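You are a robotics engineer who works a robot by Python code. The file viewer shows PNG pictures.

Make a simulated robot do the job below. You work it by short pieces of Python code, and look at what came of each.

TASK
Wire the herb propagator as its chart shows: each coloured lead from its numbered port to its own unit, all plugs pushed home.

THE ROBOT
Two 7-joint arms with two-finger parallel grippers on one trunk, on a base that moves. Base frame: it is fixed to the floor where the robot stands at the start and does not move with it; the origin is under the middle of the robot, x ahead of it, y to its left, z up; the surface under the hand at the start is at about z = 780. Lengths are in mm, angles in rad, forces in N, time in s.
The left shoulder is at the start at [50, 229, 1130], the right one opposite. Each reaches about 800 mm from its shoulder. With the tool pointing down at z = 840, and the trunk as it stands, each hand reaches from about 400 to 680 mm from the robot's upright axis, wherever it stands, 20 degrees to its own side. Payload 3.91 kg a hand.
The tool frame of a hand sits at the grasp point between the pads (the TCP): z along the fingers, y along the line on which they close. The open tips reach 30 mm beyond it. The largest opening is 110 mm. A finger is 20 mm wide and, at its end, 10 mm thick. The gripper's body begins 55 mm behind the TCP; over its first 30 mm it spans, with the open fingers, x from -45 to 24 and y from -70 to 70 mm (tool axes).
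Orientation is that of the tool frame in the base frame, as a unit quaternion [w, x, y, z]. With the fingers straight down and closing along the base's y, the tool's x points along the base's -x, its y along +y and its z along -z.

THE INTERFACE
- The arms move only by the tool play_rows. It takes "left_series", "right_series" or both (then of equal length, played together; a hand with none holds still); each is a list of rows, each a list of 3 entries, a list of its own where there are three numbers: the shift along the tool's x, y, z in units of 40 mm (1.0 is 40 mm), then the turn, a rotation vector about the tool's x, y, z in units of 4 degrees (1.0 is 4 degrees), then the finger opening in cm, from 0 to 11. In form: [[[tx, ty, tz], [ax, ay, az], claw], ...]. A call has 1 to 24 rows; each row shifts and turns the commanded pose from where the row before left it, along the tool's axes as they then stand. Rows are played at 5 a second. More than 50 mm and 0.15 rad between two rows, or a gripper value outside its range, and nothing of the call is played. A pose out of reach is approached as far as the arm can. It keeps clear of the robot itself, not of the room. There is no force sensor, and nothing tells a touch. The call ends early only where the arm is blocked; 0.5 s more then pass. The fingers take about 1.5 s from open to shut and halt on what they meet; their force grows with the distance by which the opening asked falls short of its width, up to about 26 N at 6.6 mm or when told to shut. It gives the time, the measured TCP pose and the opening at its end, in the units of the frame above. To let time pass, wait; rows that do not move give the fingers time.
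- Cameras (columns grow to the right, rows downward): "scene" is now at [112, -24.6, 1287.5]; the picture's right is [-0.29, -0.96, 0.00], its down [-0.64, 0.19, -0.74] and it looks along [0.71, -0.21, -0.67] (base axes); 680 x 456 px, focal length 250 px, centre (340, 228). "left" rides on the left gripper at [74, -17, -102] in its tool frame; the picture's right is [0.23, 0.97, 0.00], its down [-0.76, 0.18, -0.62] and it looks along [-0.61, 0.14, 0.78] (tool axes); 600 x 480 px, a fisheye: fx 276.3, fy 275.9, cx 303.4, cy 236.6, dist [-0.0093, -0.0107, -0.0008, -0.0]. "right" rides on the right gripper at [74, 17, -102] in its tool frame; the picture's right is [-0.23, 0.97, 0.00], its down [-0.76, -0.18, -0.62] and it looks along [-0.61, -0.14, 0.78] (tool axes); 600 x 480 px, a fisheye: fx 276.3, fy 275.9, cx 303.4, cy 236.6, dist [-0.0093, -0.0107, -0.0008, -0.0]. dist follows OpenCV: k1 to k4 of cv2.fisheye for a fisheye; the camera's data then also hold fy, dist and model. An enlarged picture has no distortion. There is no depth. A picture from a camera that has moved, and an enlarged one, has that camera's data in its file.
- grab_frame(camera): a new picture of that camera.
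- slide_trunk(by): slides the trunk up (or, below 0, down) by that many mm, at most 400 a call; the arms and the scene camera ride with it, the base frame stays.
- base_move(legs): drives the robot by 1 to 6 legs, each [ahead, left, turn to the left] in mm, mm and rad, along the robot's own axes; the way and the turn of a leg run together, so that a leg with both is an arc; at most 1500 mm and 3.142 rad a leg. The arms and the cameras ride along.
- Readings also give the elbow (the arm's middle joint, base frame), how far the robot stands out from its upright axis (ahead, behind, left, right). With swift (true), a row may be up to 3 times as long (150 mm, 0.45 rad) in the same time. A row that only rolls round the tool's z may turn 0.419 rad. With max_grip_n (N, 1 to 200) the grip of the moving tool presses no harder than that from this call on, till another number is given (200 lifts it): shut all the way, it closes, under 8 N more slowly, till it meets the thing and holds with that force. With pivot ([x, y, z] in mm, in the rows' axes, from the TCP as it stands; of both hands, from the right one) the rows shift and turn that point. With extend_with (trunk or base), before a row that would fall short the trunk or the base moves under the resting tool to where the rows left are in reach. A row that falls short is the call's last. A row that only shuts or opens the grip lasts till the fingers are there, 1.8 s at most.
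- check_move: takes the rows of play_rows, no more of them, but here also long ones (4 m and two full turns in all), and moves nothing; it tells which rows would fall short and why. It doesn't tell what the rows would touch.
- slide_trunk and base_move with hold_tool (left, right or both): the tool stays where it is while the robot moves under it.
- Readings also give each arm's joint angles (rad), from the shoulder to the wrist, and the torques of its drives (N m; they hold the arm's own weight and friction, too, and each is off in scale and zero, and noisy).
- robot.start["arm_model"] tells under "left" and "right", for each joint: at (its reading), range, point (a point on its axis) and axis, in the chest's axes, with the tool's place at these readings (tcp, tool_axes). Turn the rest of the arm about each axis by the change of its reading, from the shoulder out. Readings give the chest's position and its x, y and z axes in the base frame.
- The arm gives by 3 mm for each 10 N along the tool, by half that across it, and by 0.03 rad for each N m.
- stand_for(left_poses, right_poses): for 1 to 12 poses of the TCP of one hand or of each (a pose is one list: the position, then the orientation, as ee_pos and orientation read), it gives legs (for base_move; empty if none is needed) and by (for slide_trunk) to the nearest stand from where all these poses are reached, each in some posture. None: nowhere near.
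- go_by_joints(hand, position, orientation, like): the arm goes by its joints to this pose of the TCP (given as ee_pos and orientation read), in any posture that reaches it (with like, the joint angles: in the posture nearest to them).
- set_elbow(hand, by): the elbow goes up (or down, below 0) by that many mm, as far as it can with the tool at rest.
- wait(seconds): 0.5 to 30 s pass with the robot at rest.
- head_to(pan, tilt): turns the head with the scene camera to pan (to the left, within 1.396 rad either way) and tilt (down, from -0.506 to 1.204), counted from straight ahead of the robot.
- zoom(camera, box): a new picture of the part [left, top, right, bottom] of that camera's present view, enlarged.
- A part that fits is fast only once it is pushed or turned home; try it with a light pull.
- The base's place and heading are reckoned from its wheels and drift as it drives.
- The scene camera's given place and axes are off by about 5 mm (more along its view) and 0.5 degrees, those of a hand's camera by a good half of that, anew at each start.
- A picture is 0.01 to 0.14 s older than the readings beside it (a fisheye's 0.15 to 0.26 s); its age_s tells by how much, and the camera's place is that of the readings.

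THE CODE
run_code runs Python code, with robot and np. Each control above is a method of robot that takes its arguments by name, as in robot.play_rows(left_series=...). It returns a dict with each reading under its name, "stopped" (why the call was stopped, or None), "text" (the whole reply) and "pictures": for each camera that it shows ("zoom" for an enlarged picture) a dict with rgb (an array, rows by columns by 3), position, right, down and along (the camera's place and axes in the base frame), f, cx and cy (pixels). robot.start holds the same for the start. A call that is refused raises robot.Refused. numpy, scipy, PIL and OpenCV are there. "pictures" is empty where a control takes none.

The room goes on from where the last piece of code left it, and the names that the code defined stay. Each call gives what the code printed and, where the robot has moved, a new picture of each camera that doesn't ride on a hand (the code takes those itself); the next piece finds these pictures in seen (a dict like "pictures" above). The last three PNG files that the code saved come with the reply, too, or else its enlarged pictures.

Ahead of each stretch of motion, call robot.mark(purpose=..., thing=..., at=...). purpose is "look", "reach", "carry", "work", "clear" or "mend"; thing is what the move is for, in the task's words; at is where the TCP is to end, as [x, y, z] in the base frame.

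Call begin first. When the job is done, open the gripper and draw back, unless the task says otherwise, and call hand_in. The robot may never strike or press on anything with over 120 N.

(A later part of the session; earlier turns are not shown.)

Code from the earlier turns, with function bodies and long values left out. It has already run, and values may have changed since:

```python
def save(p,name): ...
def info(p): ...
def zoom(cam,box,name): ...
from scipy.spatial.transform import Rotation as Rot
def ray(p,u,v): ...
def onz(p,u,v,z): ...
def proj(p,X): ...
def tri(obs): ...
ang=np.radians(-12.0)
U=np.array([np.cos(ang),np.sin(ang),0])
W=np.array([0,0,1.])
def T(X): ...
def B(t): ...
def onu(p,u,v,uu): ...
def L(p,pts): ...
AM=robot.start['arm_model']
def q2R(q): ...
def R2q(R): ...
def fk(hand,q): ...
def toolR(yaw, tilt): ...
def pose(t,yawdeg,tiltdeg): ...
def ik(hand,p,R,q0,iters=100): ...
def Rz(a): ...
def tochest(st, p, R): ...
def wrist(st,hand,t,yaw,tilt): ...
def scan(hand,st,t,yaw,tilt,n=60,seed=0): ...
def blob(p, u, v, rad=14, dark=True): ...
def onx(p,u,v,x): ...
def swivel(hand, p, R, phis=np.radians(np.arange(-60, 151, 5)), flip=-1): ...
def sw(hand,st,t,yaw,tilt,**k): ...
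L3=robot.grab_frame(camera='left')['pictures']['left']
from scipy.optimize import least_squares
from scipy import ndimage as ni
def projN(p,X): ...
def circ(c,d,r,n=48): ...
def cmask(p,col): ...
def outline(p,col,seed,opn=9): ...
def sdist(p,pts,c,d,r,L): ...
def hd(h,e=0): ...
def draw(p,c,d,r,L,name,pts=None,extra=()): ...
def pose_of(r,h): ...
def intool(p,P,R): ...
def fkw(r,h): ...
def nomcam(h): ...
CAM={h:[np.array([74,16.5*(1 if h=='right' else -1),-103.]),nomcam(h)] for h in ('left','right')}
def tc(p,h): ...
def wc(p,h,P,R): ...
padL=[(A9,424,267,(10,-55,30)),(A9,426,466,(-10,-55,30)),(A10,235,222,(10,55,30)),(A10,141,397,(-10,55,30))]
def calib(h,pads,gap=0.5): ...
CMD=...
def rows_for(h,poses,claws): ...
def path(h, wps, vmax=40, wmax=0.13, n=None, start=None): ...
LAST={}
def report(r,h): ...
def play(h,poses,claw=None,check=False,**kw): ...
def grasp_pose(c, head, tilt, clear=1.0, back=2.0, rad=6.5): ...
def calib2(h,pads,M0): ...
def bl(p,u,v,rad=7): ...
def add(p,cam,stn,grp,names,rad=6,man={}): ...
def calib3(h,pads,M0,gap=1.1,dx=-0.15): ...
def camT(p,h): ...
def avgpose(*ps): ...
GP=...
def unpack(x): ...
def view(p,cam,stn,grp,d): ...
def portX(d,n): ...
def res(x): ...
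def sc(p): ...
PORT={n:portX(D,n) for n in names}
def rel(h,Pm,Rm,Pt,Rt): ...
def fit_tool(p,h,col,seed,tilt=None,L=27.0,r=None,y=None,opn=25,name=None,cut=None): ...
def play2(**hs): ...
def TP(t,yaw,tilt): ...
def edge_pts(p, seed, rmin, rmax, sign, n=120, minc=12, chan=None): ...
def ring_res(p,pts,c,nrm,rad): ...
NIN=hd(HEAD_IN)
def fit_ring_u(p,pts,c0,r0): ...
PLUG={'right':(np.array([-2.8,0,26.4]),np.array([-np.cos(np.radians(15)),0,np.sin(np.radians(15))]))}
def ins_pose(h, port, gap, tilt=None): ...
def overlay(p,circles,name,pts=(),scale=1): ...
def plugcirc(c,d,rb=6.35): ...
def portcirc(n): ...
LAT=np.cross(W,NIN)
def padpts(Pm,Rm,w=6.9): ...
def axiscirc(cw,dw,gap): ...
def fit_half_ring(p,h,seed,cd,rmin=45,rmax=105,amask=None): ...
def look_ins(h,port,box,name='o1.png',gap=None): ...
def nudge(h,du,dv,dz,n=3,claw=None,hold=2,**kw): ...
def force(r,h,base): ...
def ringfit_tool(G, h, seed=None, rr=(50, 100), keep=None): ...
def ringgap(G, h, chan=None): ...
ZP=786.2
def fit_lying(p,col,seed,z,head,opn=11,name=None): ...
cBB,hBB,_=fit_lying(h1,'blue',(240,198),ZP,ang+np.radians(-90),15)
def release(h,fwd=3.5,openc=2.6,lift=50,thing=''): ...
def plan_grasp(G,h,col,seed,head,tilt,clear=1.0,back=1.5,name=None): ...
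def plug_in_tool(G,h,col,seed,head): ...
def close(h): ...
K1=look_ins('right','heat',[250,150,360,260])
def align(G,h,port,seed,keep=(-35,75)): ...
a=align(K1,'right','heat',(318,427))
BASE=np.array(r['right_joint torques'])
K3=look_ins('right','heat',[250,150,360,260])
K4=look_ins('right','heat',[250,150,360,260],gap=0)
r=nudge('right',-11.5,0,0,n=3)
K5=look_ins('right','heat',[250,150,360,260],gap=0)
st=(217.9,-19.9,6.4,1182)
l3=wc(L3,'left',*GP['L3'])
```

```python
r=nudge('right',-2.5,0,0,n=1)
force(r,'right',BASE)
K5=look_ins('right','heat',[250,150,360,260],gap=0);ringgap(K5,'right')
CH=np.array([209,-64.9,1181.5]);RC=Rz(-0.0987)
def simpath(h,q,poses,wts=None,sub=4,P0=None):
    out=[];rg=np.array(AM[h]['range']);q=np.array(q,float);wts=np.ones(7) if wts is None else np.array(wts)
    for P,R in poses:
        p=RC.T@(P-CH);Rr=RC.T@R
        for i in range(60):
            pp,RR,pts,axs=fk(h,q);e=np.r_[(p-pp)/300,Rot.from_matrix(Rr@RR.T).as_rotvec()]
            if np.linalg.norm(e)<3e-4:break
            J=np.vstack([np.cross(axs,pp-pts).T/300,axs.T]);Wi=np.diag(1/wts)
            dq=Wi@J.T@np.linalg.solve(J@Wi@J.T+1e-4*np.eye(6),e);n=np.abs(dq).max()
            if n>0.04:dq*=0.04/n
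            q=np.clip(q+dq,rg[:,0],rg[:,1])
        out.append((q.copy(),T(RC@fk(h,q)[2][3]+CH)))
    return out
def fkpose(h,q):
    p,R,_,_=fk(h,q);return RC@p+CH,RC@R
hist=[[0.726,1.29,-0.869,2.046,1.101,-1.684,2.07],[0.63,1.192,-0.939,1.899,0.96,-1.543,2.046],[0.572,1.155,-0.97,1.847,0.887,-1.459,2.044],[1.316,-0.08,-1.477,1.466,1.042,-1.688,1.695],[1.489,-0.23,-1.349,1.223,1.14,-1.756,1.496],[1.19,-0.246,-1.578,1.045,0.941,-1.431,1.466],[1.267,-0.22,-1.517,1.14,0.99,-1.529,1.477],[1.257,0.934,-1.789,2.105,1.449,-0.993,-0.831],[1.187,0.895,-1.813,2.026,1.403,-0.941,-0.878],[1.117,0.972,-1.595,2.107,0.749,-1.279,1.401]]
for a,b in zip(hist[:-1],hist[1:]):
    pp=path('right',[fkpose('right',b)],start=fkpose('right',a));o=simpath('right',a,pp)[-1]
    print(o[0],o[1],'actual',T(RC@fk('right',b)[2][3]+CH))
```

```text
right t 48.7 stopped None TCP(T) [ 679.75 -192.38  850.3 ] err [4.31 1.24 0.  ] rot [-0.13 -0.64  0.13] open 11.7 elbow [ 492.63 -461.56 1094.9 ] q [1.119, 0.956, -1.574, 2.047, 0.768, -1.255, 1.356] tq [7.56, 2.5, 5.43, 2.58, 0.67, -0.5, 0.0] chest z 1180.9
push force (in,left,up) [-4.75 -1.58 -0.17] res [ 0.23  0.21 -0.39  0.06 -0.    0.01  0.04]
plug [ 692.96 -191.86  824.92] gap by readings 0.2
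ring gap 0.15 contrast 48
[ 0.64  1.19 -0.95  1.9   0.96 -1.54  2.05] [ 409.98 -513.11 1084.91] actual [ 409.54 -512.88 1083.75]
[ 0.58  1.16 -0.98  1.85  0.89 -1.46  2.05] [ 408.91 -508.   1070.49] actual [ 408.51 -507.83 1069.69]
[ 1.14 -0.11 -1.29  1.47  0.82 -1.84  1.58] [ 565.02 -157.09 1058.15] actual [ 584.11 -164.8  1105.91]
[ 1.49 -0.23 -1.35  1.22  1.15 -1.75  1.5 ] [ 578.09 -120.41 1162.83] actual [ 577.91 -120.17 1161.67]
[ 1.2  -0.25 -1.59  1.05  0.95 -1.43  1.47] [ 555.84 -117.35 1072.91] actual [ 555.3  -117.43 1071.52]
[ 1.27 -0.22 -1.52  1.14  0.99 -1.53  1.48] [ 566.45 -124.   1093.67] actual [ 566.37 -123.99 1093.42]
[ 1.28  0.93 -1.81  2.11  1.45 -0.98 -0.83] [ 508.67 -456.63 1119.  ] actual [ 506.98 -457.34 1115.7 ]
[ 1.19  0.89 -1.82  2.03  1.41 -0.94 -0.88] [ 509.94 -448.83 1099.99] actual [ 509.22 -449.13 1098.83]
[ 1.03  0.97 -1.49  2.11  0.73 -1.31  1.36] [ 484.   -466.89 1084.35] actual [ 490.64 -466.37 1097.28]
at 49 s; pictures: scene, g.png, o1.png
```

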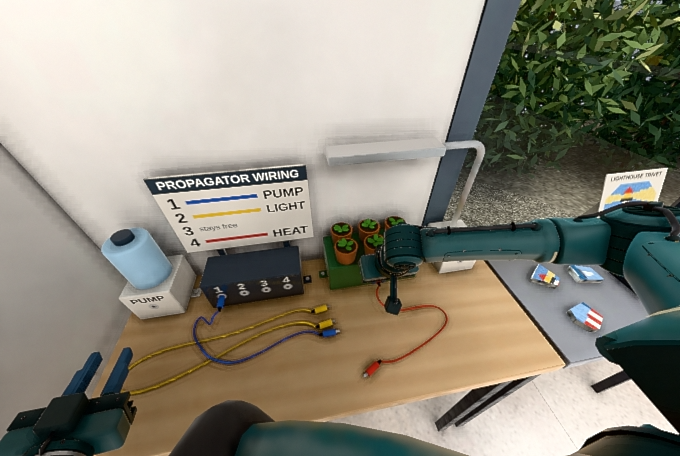

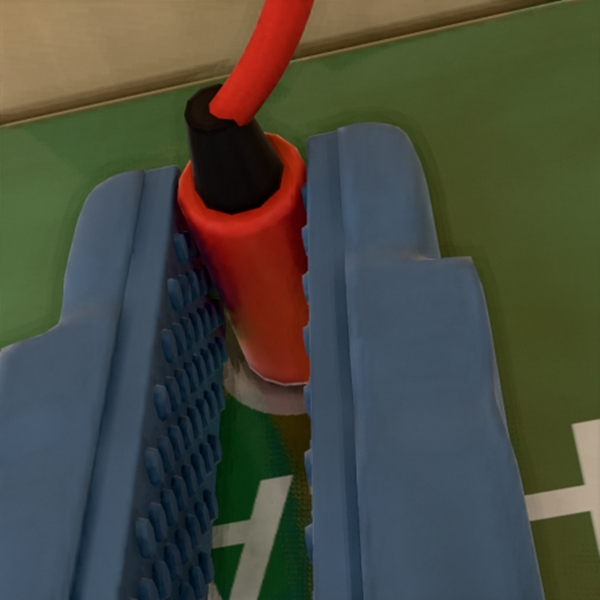

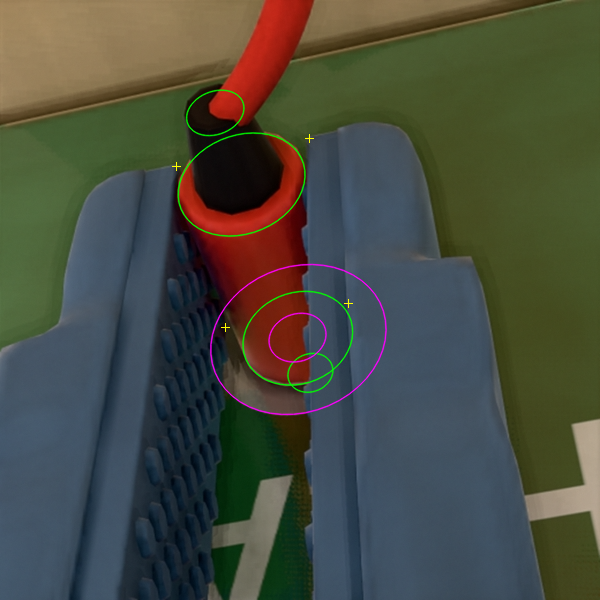

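```python
qL=r['left_joint angles'];print(qL)
for dz in (0,70,95):
  for ti in (15,20):
    CH=np.array([209,-64.9,1181.5+dz])
    s0=fkpose('left',qL)
    a=path('left',[TP([580,150,930],-30,45),TP([598,-25,875],-80,ti+5),TP([598,-48,848],-89,ti)],start=s0)
    b=path('left',[TP([598,-48,812],-89,ti)],start=a[-1])
    c=path('left',[TP([595,-45,860],-89,ti),TP([575,130,900],-45,ti),TP([625,300,865],-6,ti),TP([662,318,850],0,ti)],start=b[-1])
    d=path('left',[TP([688,318,850],0,ti)],start=c[-1])
    e=path('left',[TP([665,318,900],0,ti),TP([630,130,920],-40,15),TP([658,-38,848],-83,12),TP([658,-38,812],-83,12)],start=d[-1])
    f=path('left',[TP([655,-38,860],-83,12),TP([630,60,880],-35,12),TP([665,122,850],0,12),TP([688,122,850],0,12)],start=e[-1])
    q=qL;print('trunk +',dz,'tilt',ti)
    for n,seg in zip('abcdef',(a,b,c,d,e,f)):
        o=simpath('left',q,seg);q=o[-1][0];Q=np.array([x[0] for x in o]);E=np.array([x[1] for x in o])
        print('  ',n,len(seg),'max elbow v',E[:,1].max().round(),'min z',E[:,2].min().round(),'min j6',Q[:,5].min().round(2),'min j2',Q[:,1].min().round(2),'end',q,E[-1])
CH=np.array([209,-64.9,1181.5])
```

```text
[-0.696, 0.171, 0.099, 2.398, 0.0, -0.349, -0.002]
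trunk + 0 tilt 15
   a 17 max elbow v 337.0 min z 896.0 min j6 -1.76 min j2 0.04 end [ 0.6   0.04 -0.95  1.67  0.69 -1.74 -0.55] [427.15 228.52 932.28]
   b 2 max elbow v 231.0 min z 925.0 min j6 -1.69 min j2 0.04 end [ 0.56  0.05 -0.98  1.6   0.66 -1.65 -0.59] [416.67 231.14 925.01]
   c 15 max elbow v 372.0 min z 914.0 min j6 -1.96 min j2 0.04 end [ 0.33  0.47 -0.2   1.79  0.51 -1.74  0.18] [335.71 361.82 925.24]
   d 2 max elbow v 359.0 min z 928.0 min j6 -1.73 min j2 0.44 end [ 0.41  0.44 -0.23  1.68  0.5  -1.72  0.16] [358.55 355.94 931.31]
   e 15 max elbow v 370.0 min z 928.0 min j6 -1.98 min j2 -0.02 end [ 0.68 -0.01 -0.94  1.37  0.66 -1.62 -0.59] [448.02 215.54 948.71]
   f 14 max elbow v 269.0 min z 910.0 min j6 -1.94 min j2 -0.02 end [ 0.51  0.11 -0.56  1.66  0.28 -1.84  0.49] [404.91 255.11 920.14]
trunk + 0 tilt 20
   a 16 max elbow v 338.0 min z 896.0 min j6 -1.68 min j2 0.07 end [ 0.57  0.07 -0.92  1.7   0.73 -1.68 -0.58] [418.47 237.56 926.78]
   b 2 max elbow v 240.0 min z 920.0 min j6 -1.63 min j2 0.07 end [ 0.53  0.08 -0.94  1.63  0.7  -1.59 -0.62] [407.66 239.76 919.85]
   c 15 max elbow v 376.0 min z 912.0 min j6 -1.86 min j2 0.07 end [ 0.27  0.49 -0.18  1.85  0.5  -1.65  0.19] [319.85 364.36 921.46]
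   d 2 max elbow v 361.0 min z 924.0 min j6 -1.64 min j2 0.46 end [ 0.36  0.46 -0.22  1.74  0.49 -1.63  0.17] [343.16 358.67 926.25]
   e 15 max elbow v 374.0 min z 929.0 min j6 -1.97 min j2 -0.01 end [ 0.69 -0.01 -0.95  1.37  0.67 -1.61 -0.58] [449.13 216.83 949.72]
   f 14 max elbow v 271.0 min z 911.0 min j6 -1.93 min j2 -0.01 end [ 0.52  0.12 -0.57  1.66  0.29 -1.84  0.5 ] [405.82 257.6  921.12]
trunk + 70 tilt 15
   a 17 max elbow v 336.0 min z 962.0 min j6 -1.59 min j2 0.04 end [ 0.51  0.04 -0.97  1.53  0.61 -1.57 -0.65] [403.59 226.87 986.34]
   b 2 max elbow v 226.0 min z 982.0 min j6 -1.52 min j2 0.04 end [ 0.49  0.04 -0.99  1.43  0.59 -1.47 -0.69] [396.43 224.7  982.01]
   c 15 max elbow v 368.0 min z 972.0 min j6 -1.75 min j2 0.04 end [ 0.26  0.45 -0.24  1.65  0.46 -1.53  0.15] [318.16 353.17 984.78]
   d 2 max elbow v 350.0 min z 987.0 min j6 -1.52 min j2 0.42 end [ 0.34  0.42 -0.27  1.55  0.46 -1.52  0.13] [342.7  346.74 989.64]
   e 15 max elbow v 366.0 min z 982.0 min j6 -1.78 min j2 -0.04 end [ 0.61 -0.04 -0.96  1.19  0.6  -1.44 -0.68] [ 432.06  204.94 1005.66]
   f 14 max elbow v 265.0 min z 966.0 min j6 -1.74 min j2 -0.03 end [ 0.42  0.09 -0.56  1.53  0.21 -1.65  0.44] [381.71 247.22 975.97]
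trunk + 70 tilt 20
   a 16 max elbow v 337.0 min z 963.0 min j6 -1.51 min j2 0.07 end [ 0.49  0.07 -0.95  1.55  0.66 -1.51 -0.68] [396.45 236.9  982.82]
   b 2 max elbow v 236.0 min z 979.0 min j6 -1.45 min j2 0.07 end [ 0.46  0.07 -0.96  1.46  0.64 -1.41 -0.73] [389.32 234.27 978.64]
   c 15 max elbow v 374.0 min z 971.0 min j6 -1.65 min j2 0.08 end [ 0.2   0.47 -0.23  1.7   0.46 -1.44  0.16] [302.35 356.99 982.79]
   d 2 max elbow v 354.0 min z 984.0 min j6 -1.43 min j2 0.44 end [ 0.29  0.44 -0.26  1.6   0.45 -1.42  0.14] [327.08 350.71 986.19]
   e 15 max elbow v 371.0 min z 984.0 min j6 -1.77 min j2 -0.04 end [ 0.62 -0.04 -0.97  1.19  0.61 -1.44 -0.67] [ 433.53  206.47 1006.75]
   f 14 max elbow v 268.0 min z 967.0 min j6 -1.73 min j2 -0.02 end [ 0.43  0.1  -0.57  1.53  0.23 -1.64  0.46] [383.   250.44 977.05]
trunk + 95 tilt 15
   a 17 max elbow v 337.0 min z 986.0 min j6 -1.52 min j2 0.04 end [ 0.49  0.04 -0.98  1.46  0.59 -1.51 -0.68] [ 398.    225.29 1007.94]
   b 2 max elbow v 223.0 min z 1005.0 min j6 -1.45 min j2 0.03 end [ 0.47  0.03 -1.    1.36  0.58 -1.4  -0.72] [ 392.25  221.11 1004.53]
   c 15 max elbow v 367.0 min z 994.0 min j6 -1.67 min j2 0.04 end [ 0.25  0.45 -0.27  1.59  0.46 -1.46  0.14] [ 315.03  351.19 1007.89]
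   d 2 max elbow v 348.0 min z 1010.0 min j6 -1.45 min j2 0.41 end [ 0.33  0.41 -0.29  1.48  0.45 -1.44  0.12] [ 340.    344.41 1012.44]
   e 15 max elbow v 365.0 min z 1004.0 min j6 -1.7 min j2 -0.06 end [ 0.6  -0.06 -0.96  1.11  0.59 -1.37 -0.71] [ 429.01  199.27 1028.58]
   f 14 max elbow v 264.0 min z 988.0 min j6 -1.66 min j2 -0.04 end [ 0.4   0.09 -0.56  1.46  0.2  -1.57  0.44] [376.65 244.97 998.2 ]
trunk + 95 tilt 20
   a 16 max elbow v 337.0 min z 987.0 min j6 -1.44 min j2 0.07 end [ 0.47  0.07 -0.96  1.49  0.65 -1.44 -0.71] [ 391.57  235.69 1004.98]
   b 2 max elbow v 234.0 min z 1002.0 min j6 -1.38 min j2 0.06 end [ 0.45  0.06 -0.98  1.38  0.64 -1.34 -0.76] [ 385.95  231.05 1001.62]
   c 15 max elbow v 374.0 min z 994.0 min j6 -1.57 min j2 0.07 end [ 0.19  0.47 -0.26  1.64  0.45 -1.36  0.16] [ 299.44  355.36 1006.3 ]
   d 2 max elbow v 352.0 min z 1008.0 min j6 -1.35 min j2 0.44 end [ 0.28  0.44 -0.28  1.54  0.44 -1.35  0.14] [ 324.48  348.74 1009.36]
   e 15 max elbow v 371.0 min z 1006.0 min j6 -1.7 min j2 -0.05 end [ 0.61 -0.05 -0.98  1.11  0.6  -1.36 -0.71] [ 430.5   200.78 1029.63]
   f 14 max elbow v 268.0 min z 990.0 min j6 -1.66 min j2 -0.03 end [ 0.41  0.1  -0.58  1.46  0.21 -1.57  0.45] [378.02 248.28 999.27]
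at 49 s; pictures: none, as the robot has not moved
```

```python
r=release('right',fwd=3.8,lift=40,thing='red plug in HEAT')
cz0=r['chest position'][2]
r=robot.slide_trunk(by=90);LAST['r']=r
for h in CMD: CMD[h][0]=CMD[h][0]+W*90
report(r,'right');report(r,'left');print(r['trunk travel left (down, up)'])
robot.wait(seconds=0.5)
H2=zoom('scene',[265,275,378,351],'h2.png');h2=sc(H2)
CH=np.array([209,-64.9,1271.5]);qL=np.array(r['left_joint angles'])
st=(217.9,-19.9,6.35,1271.5)
for phi in (0,5,10,15):
    o=sw('left',st,[598,-50,850],-89,17)[0];qt=[x for x in o if round(x[1])==phi][0][3];print(phi,qt)
    ti=17
    a=[TP([598,-50,850],-89,ti)]
    b=path('left',[TP([598,-48,812],-89,ti)],start=a[-1])
    c=path('left',[TP([595,-45,860],-89,ti),TP([590,130,885],-45,ti),TP([635,300,860],-6,ti),TP([662,318,850],0,ti)],start=b[-1])
    d=path('left',[TP([688,318,850],0,ti)],start=c[-1])
    e=path('left',[TP([670,318,890],0,ti),TP([630,130,900],-40,15),TP([658,-38,848],-83,12),TP([658,-38,812],-83,12)],start=d[-1])
    q=qt
    for n,seg in zip('bcde',(b,c,d,e)):
        o=simpath('left',q,seg);q=o[-1][0];Q=np.array([x[0] for x in o]);E=np.array([x[1] for x in o])
        print('  ',n,len(seg),'max elbow v',E[:,1].max().round(),'min j6',Q[:,5].min().round(2),'min j2',Q[:,1].min().round(2),'end',q,E[-1])
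o=sw('left',st,[598,-50,850],-89,17)[0];qt=[x for x in o if round(x[1])==10][0][3]
for s in np.linspace(0,1,9):
    q=qL+(qt-qL)*s;P,R=fkpose('left',q);print(round(s,2),T(P),T(R[:,2]),T(RC@fk('left',q)[2][3]+CH))
```

```text
right t 50.2 stopped None TCP(T) [ 659.27 -193.66  886.7 ] err [ 0.05 -0.17 -0.67] rot [ 0.38 -0.13  0.03] open 25.9 elbow [ 488.79 -471.38 1109.7 ] q [1.164, 1.004, -1.534, 2.168, 0.834, -1.354, 1.367] tq [8.31, 2.27, 7.29, 1.17, -0.31, 0.22, -0.16] chest z 1180.9
right t 51.8 stopped None TCP(T) [ 659.38 -193.23  975.3 ] err [ 0.17  0.26 -2.07] rot [ 0.13 -0.09 -0.05] open 25.9 elbow [ 489.07 -472.24 1204.1 ] q [1.173, 1.0, -1.557, 2.164, 0.829, -1.34, 1.375] tq [8.96, 2.54, 7.53, 2.12, -0.18, 0.02, -0.18] chest z 1272.4
left t 51.8 stopped None TCP(T) [ 542.05  287.58 1003.4 ] err [ 0.2 -1.9 -0.3] rot [-0.25  0.03  0.06] open 29.5 elbow [  57.18  246.58 1027.7 ] q [-0.696, 0.168, 0.098, 2.389, -0.002, -0.34, -0.003] tq [-1.29, 2.4, 0.8, 7.58, -0.03, 0.69, 0.14] chest z 1272.4
[-492.0, 11.0]
0 [ 0.25 -0.18 -0.62  1.49  0.25 -1.64 -0.99]
   b 2 max elbow v 158.0 min j6 -1.58 min j2 -0.18 end [ 0.24 -0.17 -0.62  1.38  0.25 -1.52 -1.02] [337.25 158.5  980.78]
   c 15 max elbow v 233.0 min j6 -1.76 min j2 -0.18 end [ 0.21  0.02  0.18  1.63  0.07 -1.55 -0.28] [324.17 232.89 972.47]
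   d 2 max elbow v 236.0 min j6 -1.54 min j2 0.02 end [ 0.29  0.02  0.17  1.52  0.06 -1.52 -0.27] [347.77 235.89 980.17]
   e 15 max elbow v 238.0 min j6 -1.8 min j2 -0.24 end [ 0.42 -0.24 -0.57  1.13  0.21 -1.49 -0.95] [ 389.01  144.62 1006.35]
5 [ 0.29 -0.14 -0.68  1.49  0.32 -1.62 -0.93]
   b 2 max elbow v 172.0 min j6 -1.56 min j2 -0.13 end [ 0.27 -0.13 -0.68  1.38  0.32 -1.51 -0.96] [345.42 171.81 981.37]
   c 15 max elbow v 252.0 min j6 -1.74 min j2 -0.13 end [ 0.2   0.09  0.11  1.63  0.13 -1.54 -0.21] [318.98 252.05 972.97]
   d 2 max elbow v 254.0 min j6 -1.53 min j2 0.09 end [ 0.28  0.09  0.1   1.52  0.12 -1.52 -0.21] [343.19 253.62 980.48]
   e 15 max elbow v 258.0 min j6 -1.79 min j2 -0.2 end [ 0.45 -0.2  -0.63  1.13  0.28 -1.48 -0.91] [ 395.32  155.62 1007.31]
10 [ 0.33 -0.09 -0.74  1.49  0.39 -1.6  -0.87]
   b 2 max elbow v 185.0 min j6 -1.54 min j2 -0.09 end [ 0.31 -0.09 -0.74  1.38  0.38 -1.49 -0.91] [354.18 184.61 983.08]
   c 15 max elbow v 273.0 min j6 -1.72 min j2 -0.08 end [ 0.19  0.16  0.04  1.63  0.2  -1.53 -0.14] [314.61 272.41 975.24]
   d 2 max elbow v 272.0 min j6 -1.52 min j2 0.15 end [ 0.28  0.15  0.03  1.52  0.19 -1.51 -0.14] [339.31 272.43 982.39]
   e 15 max elbow v 279.0 min j6 -1.77 min j2 -0.17 end [ 0.48 -0.17 -0.7   1.13  0.35 -1.46 -0.86] [ 402.06  166.23 1009.21]
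15 [ 0.37 -0.05 -0.8   1.49  0.45 -1.58 -0.82]
   b 2 max elbow v 197.0 min j6 -1.52 min j2 -0.05 end [ 0.35 -0.05 -0.81  1.38  0.44 -1.47 -0.86] [363.46 196.82 985.89]
   c 15 max elbow v 297.0 min j6 -1.69 min j2 -0.04 end [ 0.19  0.24 -0.03  1.63  0.27 -1.51 -0.06] [311.27 293.84 979.54]
   d 2 max elbow v 293.0 min j6 -1.5 min j2 0.23 end [ 0.28  0.23 -0.05  1.52  0.26 -1.49 -0.07] [336.31 292.17 986.15]
   e 15 max elbow v 302.0 min j6 -1.75 min j2 -0.13 end [ 0.51 -0.13 -0.77  1.13  0.41 -1.44 -0.82] [ 409.18  176.38 1012.04]
0.0 [ 541.03  288.94 1003.  ] [ 0.97  0.12 -0.21] [  56.98  246.59 1024.43]
0.12 [567.41 254.58 953.72] [ 0.93  0.05 -0.36] [  90.18  238.11 1001.79]
0.25 [591.07 206.55 914.06] [ 0.87 -0.06 -0.49] [126.22 229.88 983.83]
0.38 [609.13 150.43 885.12] [ 0.78 -0.19 -0.6 ] [164.35 221.86 970.9 ]
0.5 [619.48  92.5  866.15] [ 0.65 -0.32 -0.69] [203.8  214.01 963.23]
0.62 [621.54  38.96 855.14] [ 0.49 -0.4  -0.77] [243.77 206.28 960.91]
0.75 [616.6   -4.85 849.74] [ 0.32 -0.43 -0.84] [283.49 198.61 963.92]
0.88 [607.51 -35.17 848.18] [ 0.16 -0.4  -0.9 ] [322.19 190.96 972.1 ]
1.0 [597.98 -50.21 849.96] [ 0.   -0.29 -0.96] [359.15 183.29 985.19]
at 52 s; pictures: scene, h2.png
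```

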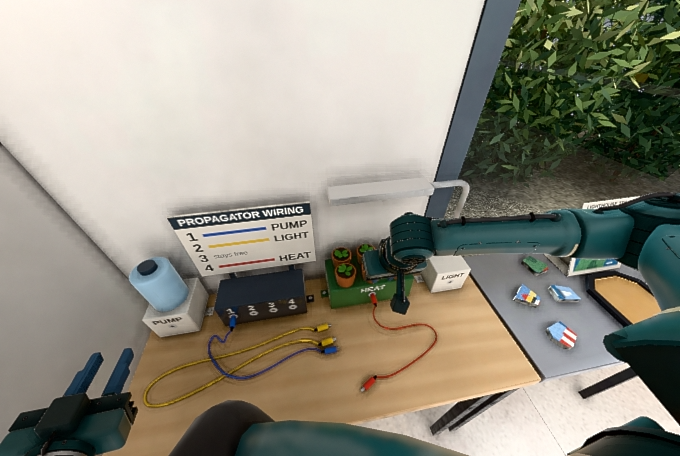

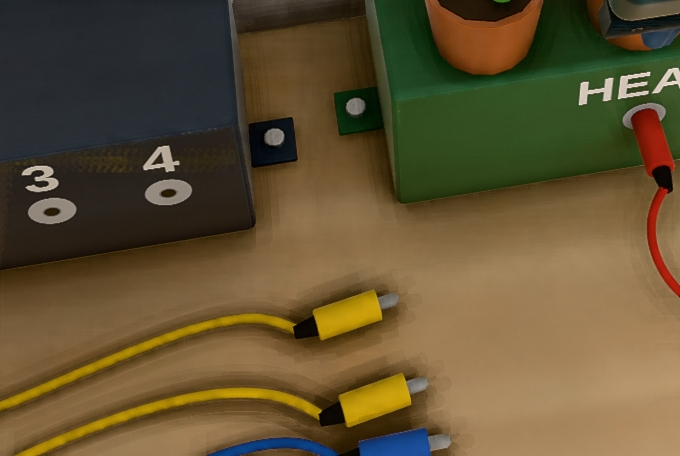

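```python
H3=zoom('scene',[270,305,383,381],'h3.png');h3=sc(H3)
sd=proj(h3,cBB);print(sd)
cBB,hBB,_=fit_lying(h3,'blue',sd,ZP,hBB,15)
Pg,Rg=grasp_pose(cBB,hBB,17,clear=1,back=1.5,rad=6.4);pre=Pg+W*38-U*3
o=swivel('left',RC.T@(pre-CH),RC.T@Rg);qt=[x for x in o if round(x[1])==15][0][3];print(qt,T(pre))
robot.mark(purpose='reach',thing='blue lead, free plug',at=Pg.tolist())
r=robot.go_by_joints(hand='left',position=pre.tolist(),orientation=R2q(Rg),like=qt.tolist());LAST['r']=r
CMD['left']=[pre.copy(),Rg.copy()];report(r,'left')
r=robot.wait(seconds=0.5);LAST['r']=r;report(r,'left')
M1=zoom('left',[230,110,370,250],'m1.png')
save(robot.grab_frame(camera='left')['pictures']['left'],'l.png')
```

```text
[366.23 269.98]
blue plug [598.09 -59.89 786.2 ] head -88.96 r,L [ 6.32 26.46] res 0.27
[ 0.36 -0.05 -0.8   1.5   0.45 -1.58 -0.81] [594.9  -49.62 850.41]
left t 54.9 stopped None TCP(T) [595.21 -50.04 850.1 ] err [ 0.31 -0.43 -0.31] rot [-0.16  0.18 -0.1 ] open 29.5 elbow [367.71 198.28 985.4 ] q [0.356, -0.051, -0.798, 1.501, 0.44, -1.583, -0.813] tq [10.67, -6.24, 0.79, 6.11, 0.17, 0.3, 0.08] chest z 1272.7
left t 55.4 stopped None TCP(T) [595.48 -49.88 850.1 ] err [ 0.58 -0.26 -0.31] rot [-0.19  0.03 -0.18] open 29.5 elbow [367.71 198.28 985.4 ] q [0.354, -0.051, -0.796, 1.501, 0.44, -1.581, -0.813] tq [9.98, -5.83, 0.72, 6.43, 0.21, 0.24, 0.09] chest z 1272.7
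at 55 s; pictures: scene, h3.png, m1.png, l.png
```

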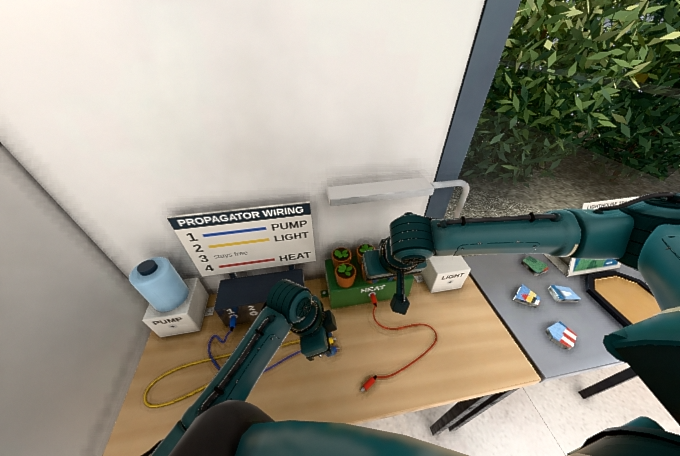

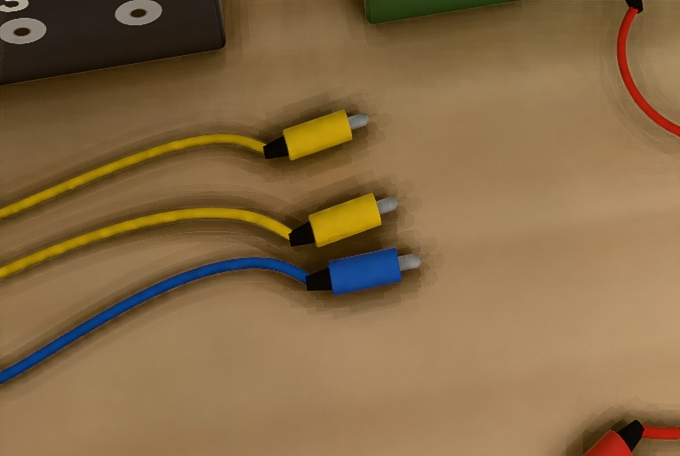

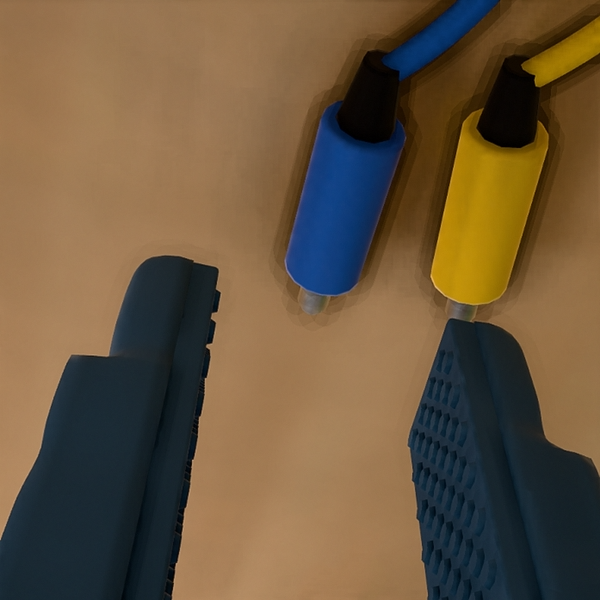

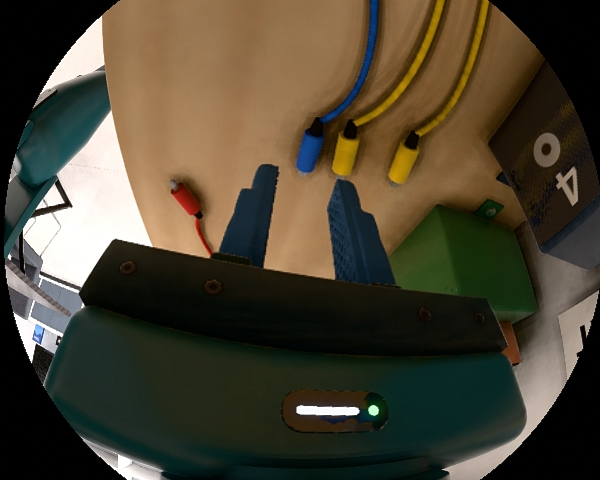

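```python
padL2=padL+[(M1,218,268,(10,-14.75,30)),(M1,449,319,(10,14.75,30)),(M1,408,445,(-10,14.75,30))]
for p,u,v,X in padL2: print(X,proj(tc(p,'left'),np.array(X)+[-0.15*np.sign(X[0]),1.1*np.sign(X[1]),0])-[u,v])
Pm,Rm=avgpose(camT(M1,'left'),pose_of(r,'left'),CMD['left']);m1=wc(M1,'left',Pm,Rm);print(T(Pm))
cBB,hBB,_=fit_lying(m1,'blue',(342,210),ZP,hBB,name='f.png')
cYB,hYB,_=fit_lying(m1,'yellow',(488,220),ZP,ang+np.radians(-83),name='f2.png')
yb=Rm[:,1]
for s_ in (-13.5,0,13.5):
    e=cYB+hd(hYB)*s_-cBB;print('along',round(e@hd(hBB),1),'axis gap',round(abs(e@np.cross(W,hd(hBB))),1))
# finger end profile from the close picture
t=tc(M1,'left')
for uv in ((218,268),(193,263),(165,256),(140,266),(122,305),(111,356)):
    o,d=ray(t,*uv);print(uv,o+d*(9.5-o[0])/d[0])
```

```text
(10, -55, 30) [-0.52  1.43]
(-10, -55, 30) [ 0.36 -0.9 ]
(10, 55, 30) [ 0.59 -0.61]
(-10, 55, 30) [-0.55  0.09]
(10, -14.75, 30) [0.11 0.3 ]
(10, 14.75, 30) [ 2.94 -0.48]
(-10, 14.75, 30) [ 2.75 -6.01]
[594.9  -49.48 850.01]
blue plug [596.45 -59.42 786.2 ] head -88.69 r,L [ 6.21 26.88] res 0.26
yellow plug [618.59 -54.1  786.2 ] head -80.72 r,L [ 6.25 26.96] res 0.26
along -18.2 axis gap 20.4
along -4.8 axis gap 22.3
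along 8.6 axis gap 24.1
(218, 268) [  9.5  -15.86  30.84]
(193, 263) [  9.5  -19.15  30.73]
(165, 256) [  9.5  -22.84  31.02]
(140, 266) [  9.5  -25.53  26.63]
(122, 305) [  9.5  -26.22  15.49]
(111, 356) [  9.5  -25.72   3.45]
at 55 s; pictures: f.png, f2.png
```

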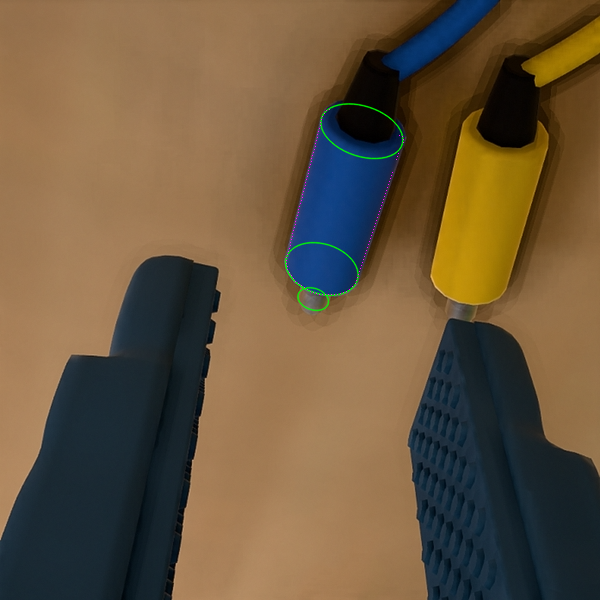

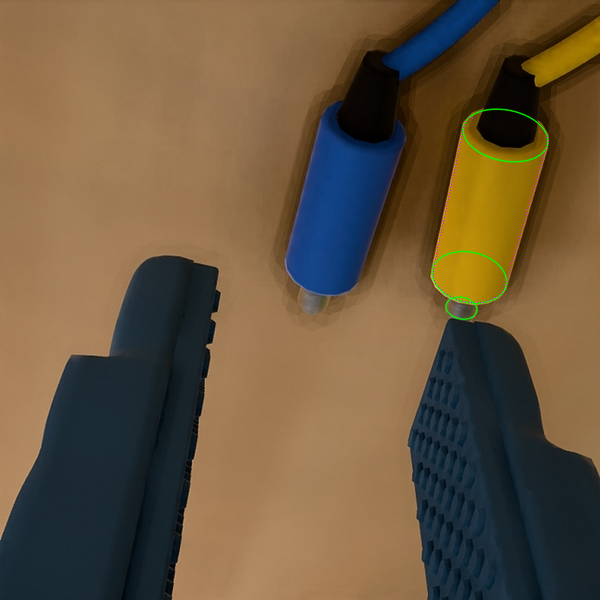

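```python
Pg,Rg=grasp_pose(cBB,hBB+np.radians(3),17,clear=1.0,back=1.5,rad=6.4)
far=np.cross(W,hd(hBB));print(T(far),T(Pg))
Pc,Rc_=rel('left',Pm,Rm,Pg,Rg)
def at(lat,dz): return (Pc+far*lat+W*dz,Rc_)
l0=5.4-9.75+0.5
seq=[at(l0*0.6,32),at(l0,22),at(l0,14),at(l0,9.3),at(l0,8.8),at(l0-2.5,8.5),at(l0-5,8),at(l0-4.5,4),at(l0-3.5,0),at(l0-3.5,0),at(l0-3.5,0)]
r=play('left',seq,claw=2.0)
M2=zoom('left',[240,130,370,260],'m2.png')
```

```text
[1.   0.02 0.  ] [595.67 -49.18 812.41]
left t 57.7 stopped None TCP(T) [588.98 -49.12 813.4 ] err [0.65 0.37 0.58] rot [-0.08  0.11  0.01] open 19.8 elbow [350.57 196.69 982.7 ] q [0.309, -0.045, -0.81, 1.433, 0.403, -1.47, -0.796] tq [9.8, -5.69, 0.62, 6.75, 0.18, 0.22, 0.11] chest z 1272.7
at 58 s; pictures: scene, m2.png
```

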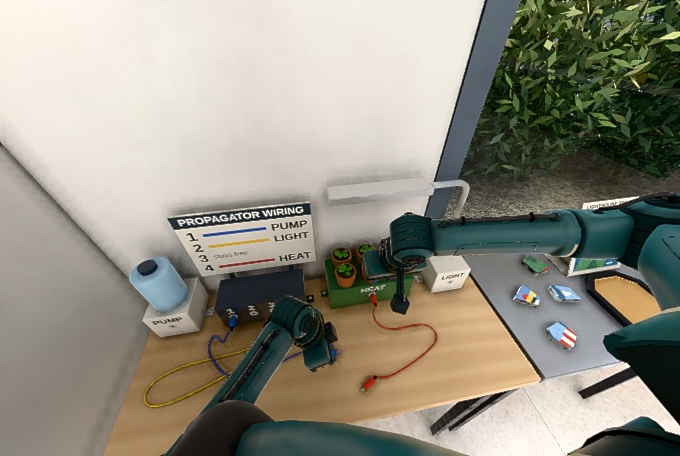

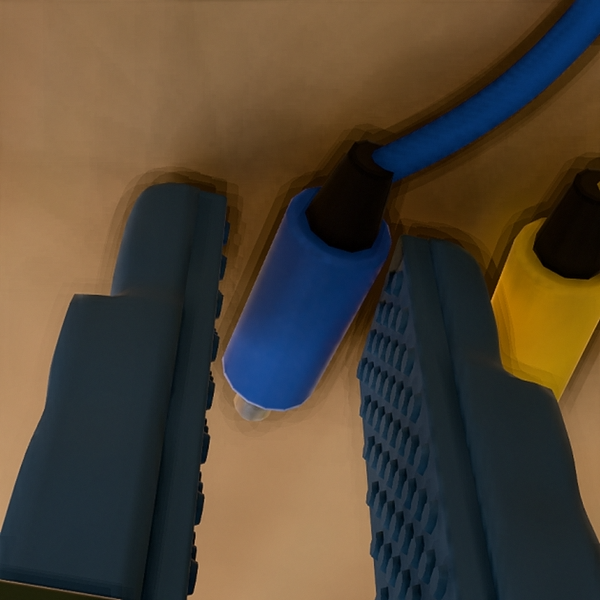

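```python
ct,dt=plug_in_tool(M2,'left','blue',(305,310),hBB-0.1)
r=close('left')
M3=zoom('left',[240,130,370,260],'m3.png')
d=np.array([dt[0],0,dt[2]]);d/=np.linalg.norm(d);PLUG['left']=(np.array([ct[0],0,ct[2]]),d)
def refine_axial(G,h,col,shift=True):
    # slide the model along its axis until the front rim's far arc meets the colour edge
    t=tc(G,h);c,d=PLUG[h];sg=1 if h=='right' else -1
    g=np.asarray(G['rgb']).astype(float);s=g.sum(2)+1
    m={'blue':(g[...,2]-g[...,0])/s,'red':(g[...,0]-g[...,1])/s,'yellow':((g[...,0]+g[...,1])/2-g[...,2])/s}[col];m=ni.gaussian_filter(m,1.0)
    e1=np.array([0,-sg*1.,0]);e2=np.array([-d[2],0,d[0]]);e2=e2*np.sign(-e2[2]);A=np.radians(np.linspace(-5,45,15));dirs=np.sin(A)[:,None]*e1+np.cos(A)[:,None]*e2
    gs=np.arange(-5,5,0.05);v=[]
    for x in gs:
        a=projN(t,c+d*(13.5+x)+dirs*5.95);b=projN(t,c+d*(13.5+x)+dirs*6.55)
        v.append((ni.map_coordinates(m,a[:,::-1].T,order=1)-ni.map_coordinates(m,b[:,::-1].T,order=1)).mean())
    x=gs[np.argmax(v)];print('axial shift %.2f'%x)
    if shift: PLUG[h]=(c+d*x,d)
    print(PLUG[h])
refine_axial(M3,'left','blue')
overlay(tc(M3,'left'),plugcirc(*PLUG['left'],rb=6.25),'o1.png')
```

```text
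blue plug [589.69 -58.43 786.2 ] head -91.75 r,L [ 6.07 28.8 ] res 0.53
TCP [588.   -49.07 813.32] plug in tool [-1.13  1.   28.7 ] [-0.95 -0.1   0.29] tilt 16.878460689306333
left t 58.5 stopped None TCP(T) [588.98 -49.12 813.3 ] err [0.65 0.37 0.48] rot [-0.08  0.11  0.01] open 11.5 elbow [350.57 196.69 982.7 ] q [0.309, -0.044, -0.81, 1.433, 0.403, -1.47, -0.796] tq [10.12, -6.39, 0.6, 6.4, 0.18, 0.22, 0.08] chest z 1272.7
axial shift 1.15
(array([-2.23,  0.  , 29.03]), array([-0.96,  0.  ,  0.29]))
at 59 s; pictures: scene, m3.png, o1.png
```

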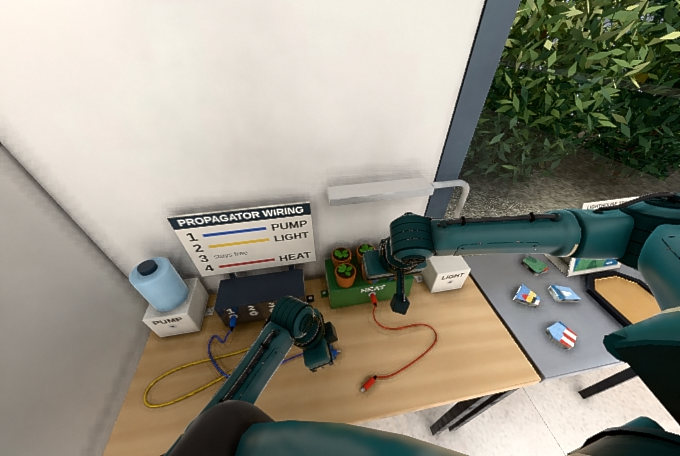

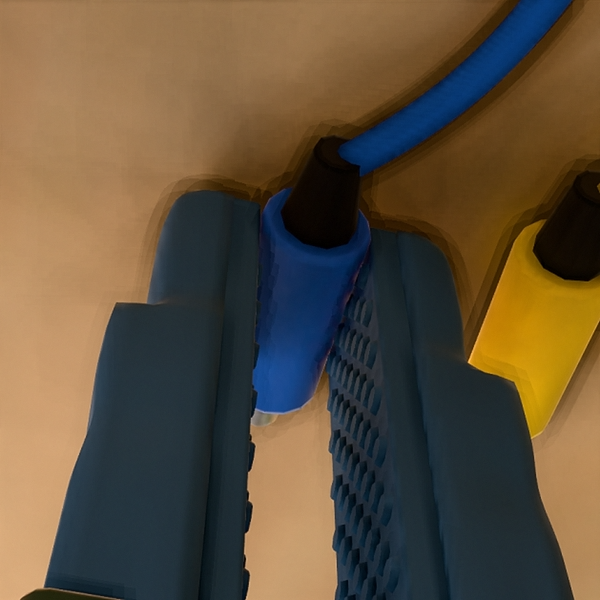

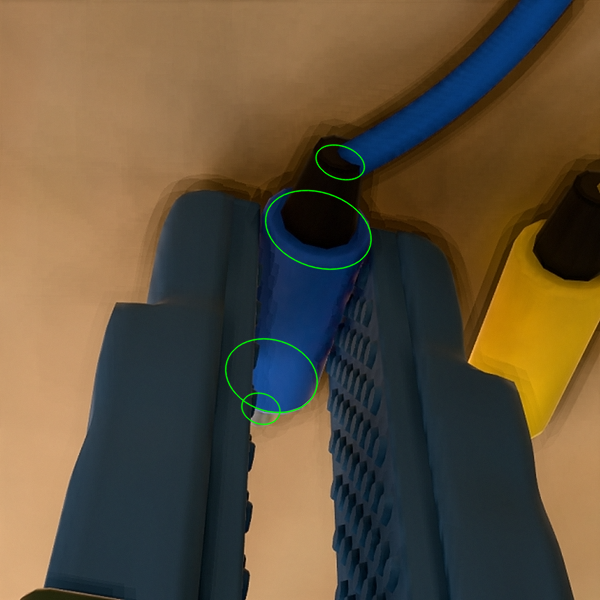

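```python
c,d=PLUG['left'];tl=np.radians(16.2);PLUG['left']=(c+np.array([0.3,0,-0.5]),np.array([-np.cos(tl),0,np.sin(tl)]))
pre=ins_pose('left',PORT['pump'],20);print(T(pre[0]))
P0,R0=CMD['left']
go=path('left',[(P0+W*42,R0),TP([585,130,885],-45,17),TP([628,295,862],-7,16.5),(pre[0]-NIN*15+W*3,pre[1]),pre],vmax=32)
o=simpath('left',r['left_joint angles'],go);E=np.array([x[1] for x in o]);print(E[:,1].max(),np.array([x[0] for x in o])[:,5].min())
play('left',go,check=True)
assert E[:,1].max()<320 and len(go)<=22
robot.mark(purpose='carry',thing='blue lead to PUMP',at=pre[0].tolist())
r=play('left',go+[go[-1]]*2)
N1=look_ins('left','pump',[255,150,365,260])
```

```text
[667.17 318.79 851.26]
296.3968248435563 -1.6938940168842669
17 every row is in reach
left t 63.0 stopped None TCP(T) [667.13 320.1  849.8 ] err [-0.04  1.31 -1.46] rot [ 0.09 -0.12  0.09] open 11.5 elbow [320.25 295.54 981.1 ] q [0.216, 0.248, -0.042, 1.592, 0.279, -1.515, -0.07] tq [10.95, 4.06, 1.26, 6.84, 0.04, 0.29, 0.09] chest z 1272.6
plug [677.09 320.28 823.16] gap by readings 19.9
at 63 s; pictures: scene, g.png, o1.png
```

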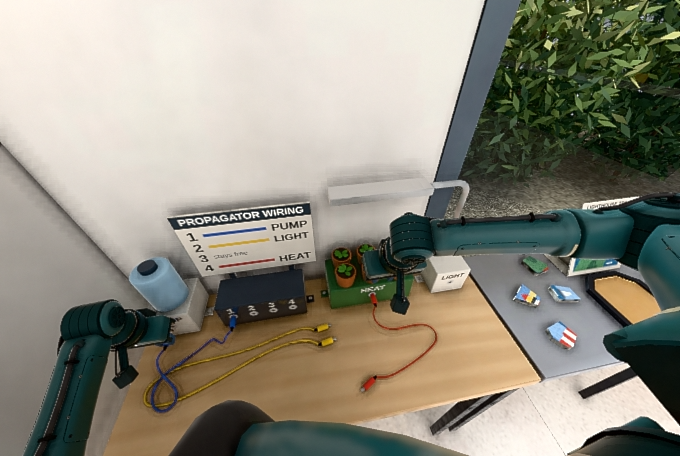

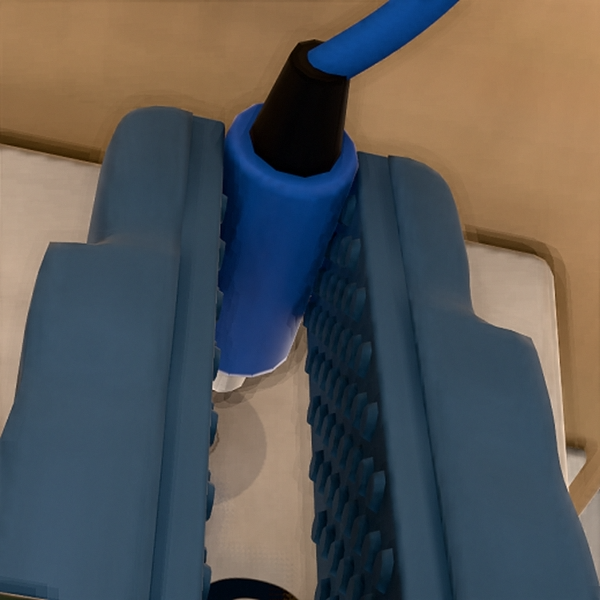

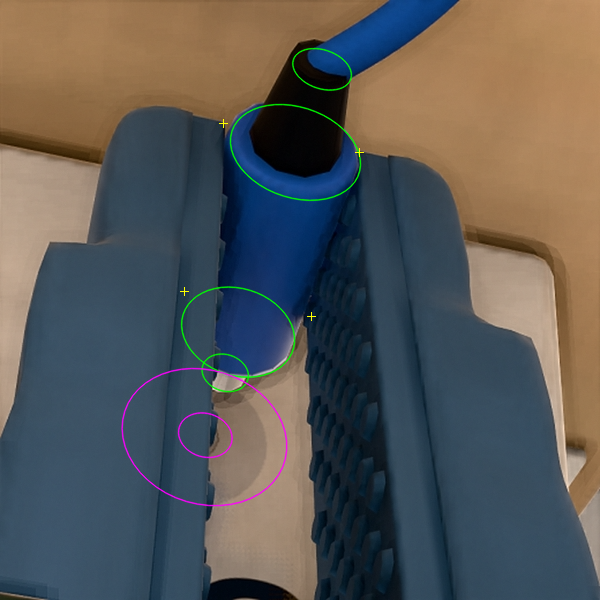

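```python
def ringfit_tool(G,h,seed=None,rr=(55,95),keep=None,sign=-1,minc=3):
    t=tc(G,h);c,d=PLUG[h];sg=1 if h=='right' else -1
    pts=edge_pts(G,seed,rr[0],rr[1],sign,n=240,minc=minc)
    a=np.degrees(np.arctan2(pts[:,1]-seed[1],-(pts[:,0]-seed[0])*sg));keep=keep or (-5,75);pts=pts[(a>keep[0])&(a<keep[1])]
    o,dd=ray(t,*seed);X=o+dd*(((c+d*33)-o)@d)/(dd@d)
    s=least_squares(lambda x:ring_res(t,pts,c+d*(13.5+x[0])+np.array([0,x[1],0]),d,10.15),[19,X[1]],loss='cauchy',f_scale=0.7)
    print('ring: gap %.2f lateral %.2f res %.2f n %d'%(s.x[0],s.x[1],np.median(np.abs(s.fun)),len(pts)))
    overlay(t,plugcirc(c,d,6.25)+[(c+d*(13.5+s.x[0])+np.array([0,s.x[1],0]),d,rr_,(255,0,255)) for rr_ in (10.15,3.3)],'o2.png');return s.x
def align(G,h,port,seed,keep=(-35,75),**kw):
    gp,lat=ringfit_tool(G,h,seed=seed,keep=keep,**kw)
    Pm,Rm=avgpose(camT(G,h),pose_of(LAST['r'],h),CMD[h]);c,d=PLUG[h];cw=Pm+Rm@c;dw=Rm@d
    seen_=cw+dw*(13.5+gp)+Rm[:,1]*lat;o=Pm+Rm@CAM[h][0];v=(seen_-o)/np.linalg.norm(seen_-o)
    e=PORT[port]-seen_;su,sz=1.3,0.8
    t=((v@NIN)*(e@NIN)/su**2+v[2]*e[2]/sz**2)/((v@NIN)**2/su**2+v[2]**2/sz**2)
    X=seen_+v*t;tip=cw+dw*22;dd=X-tip
    print('port now',T(X),'prior',T(PORT[port]),'tip->port in %.2f left %.2f up %.2f'%(dd@NIN,dd@LAT,dd[2]),'axis off deg',np.degrees([dw@LAT,dw[2]]))
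    return dd@NIN,dd@LAT,dd[2]
c,d=PLUG['left'];PLUG['left']=(c+np.array([0,-0.3,0]),d)
a=align(N1,'left','pump',(185,433),keep=(-22,55),sign=1)
N2=zoom('scene',[125,290,238,366],'n2.png')
```

```text
ring: gap 20.85 lateral -2.01 res 0.13 n 51
port now [710.38 317.06 824.35] prior [710.48 318.47 824.4 ] tip->port in 11.34 left -2.13 up 0.76 axis off deg [-0.06  0.06]
at 63 s; pictures: o2.png, n2.png
```

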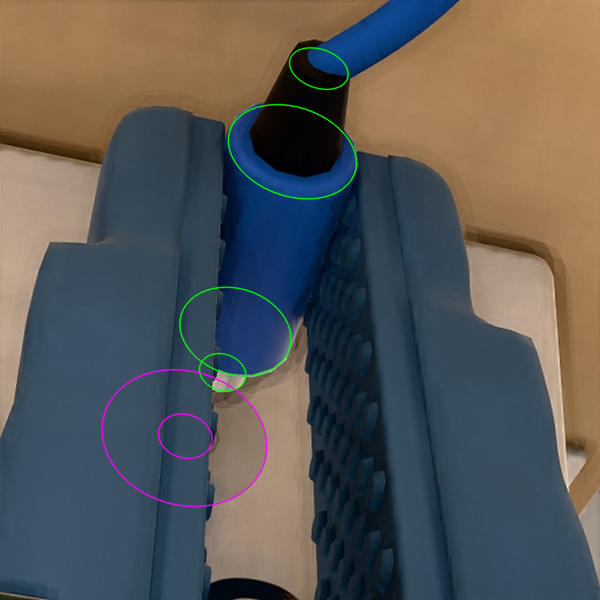

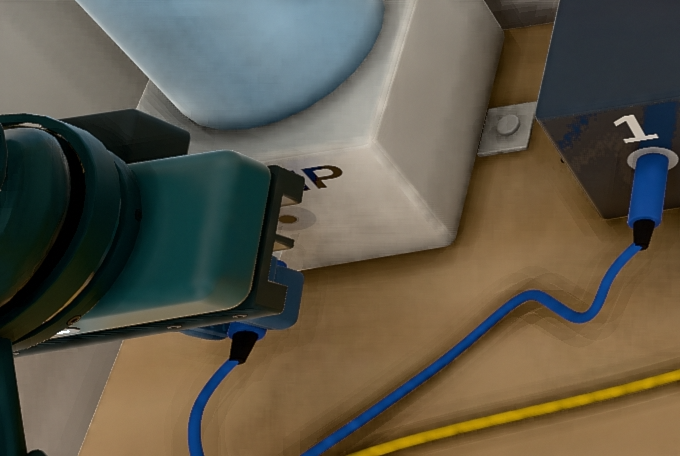

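```python
def start_in(h,a,extra=4,latk=1.15):
    P,R=CMD[h];du=a[0]+extra
    seq=[(P+NIN*du*f+(LAT*a[1]*latk+W*a[2])*g,R) for f,g in ((0.25,0.7),(0.5,1),(0.75,1),(1,1),(1,1),(1,1))]
    return play(h,seq)
BASE=np.array(r['left_joint torques'])
robot.mark(purpose='work',thing='blue plug into PUMP',at=ins_pose('left',PORT['pump'],0)[0].tolist())
r=start_in('left',a)
force(r,'left',BASE)
N3=look_ins('left','pump',[255,150,365,260]);ringgap(N3,'left',chan=lambda g:-g.mean(2))
```

```text
left t 64.3 stopped None TCP(T) [680.63 317.65 852.5 ] err [-1.86  1.42  0.48] rot [-0.02  0.25 -0.14] open 11.5 elbow [330.6  296.41 987.8 ] q [0.262, 0.237, -0.056, 1.546, 0.269, -1.518, -0.066] tq [13.58, 2.06, 0.78, 7.0, 0.3, 0.86, 0.09] chest z 1272.6
push force (in,left,up) [ 2.92 -1.16  0.21] res [ 1.3  -1.15 -0.16 -0.46 -0.04 -0.03  0.02]
plug [689.76 317.06 824.96] gap by readings 7.2
ring gap 6.90 contrast 11
at 64 s; pictures: scene, g.png, o1.png
```

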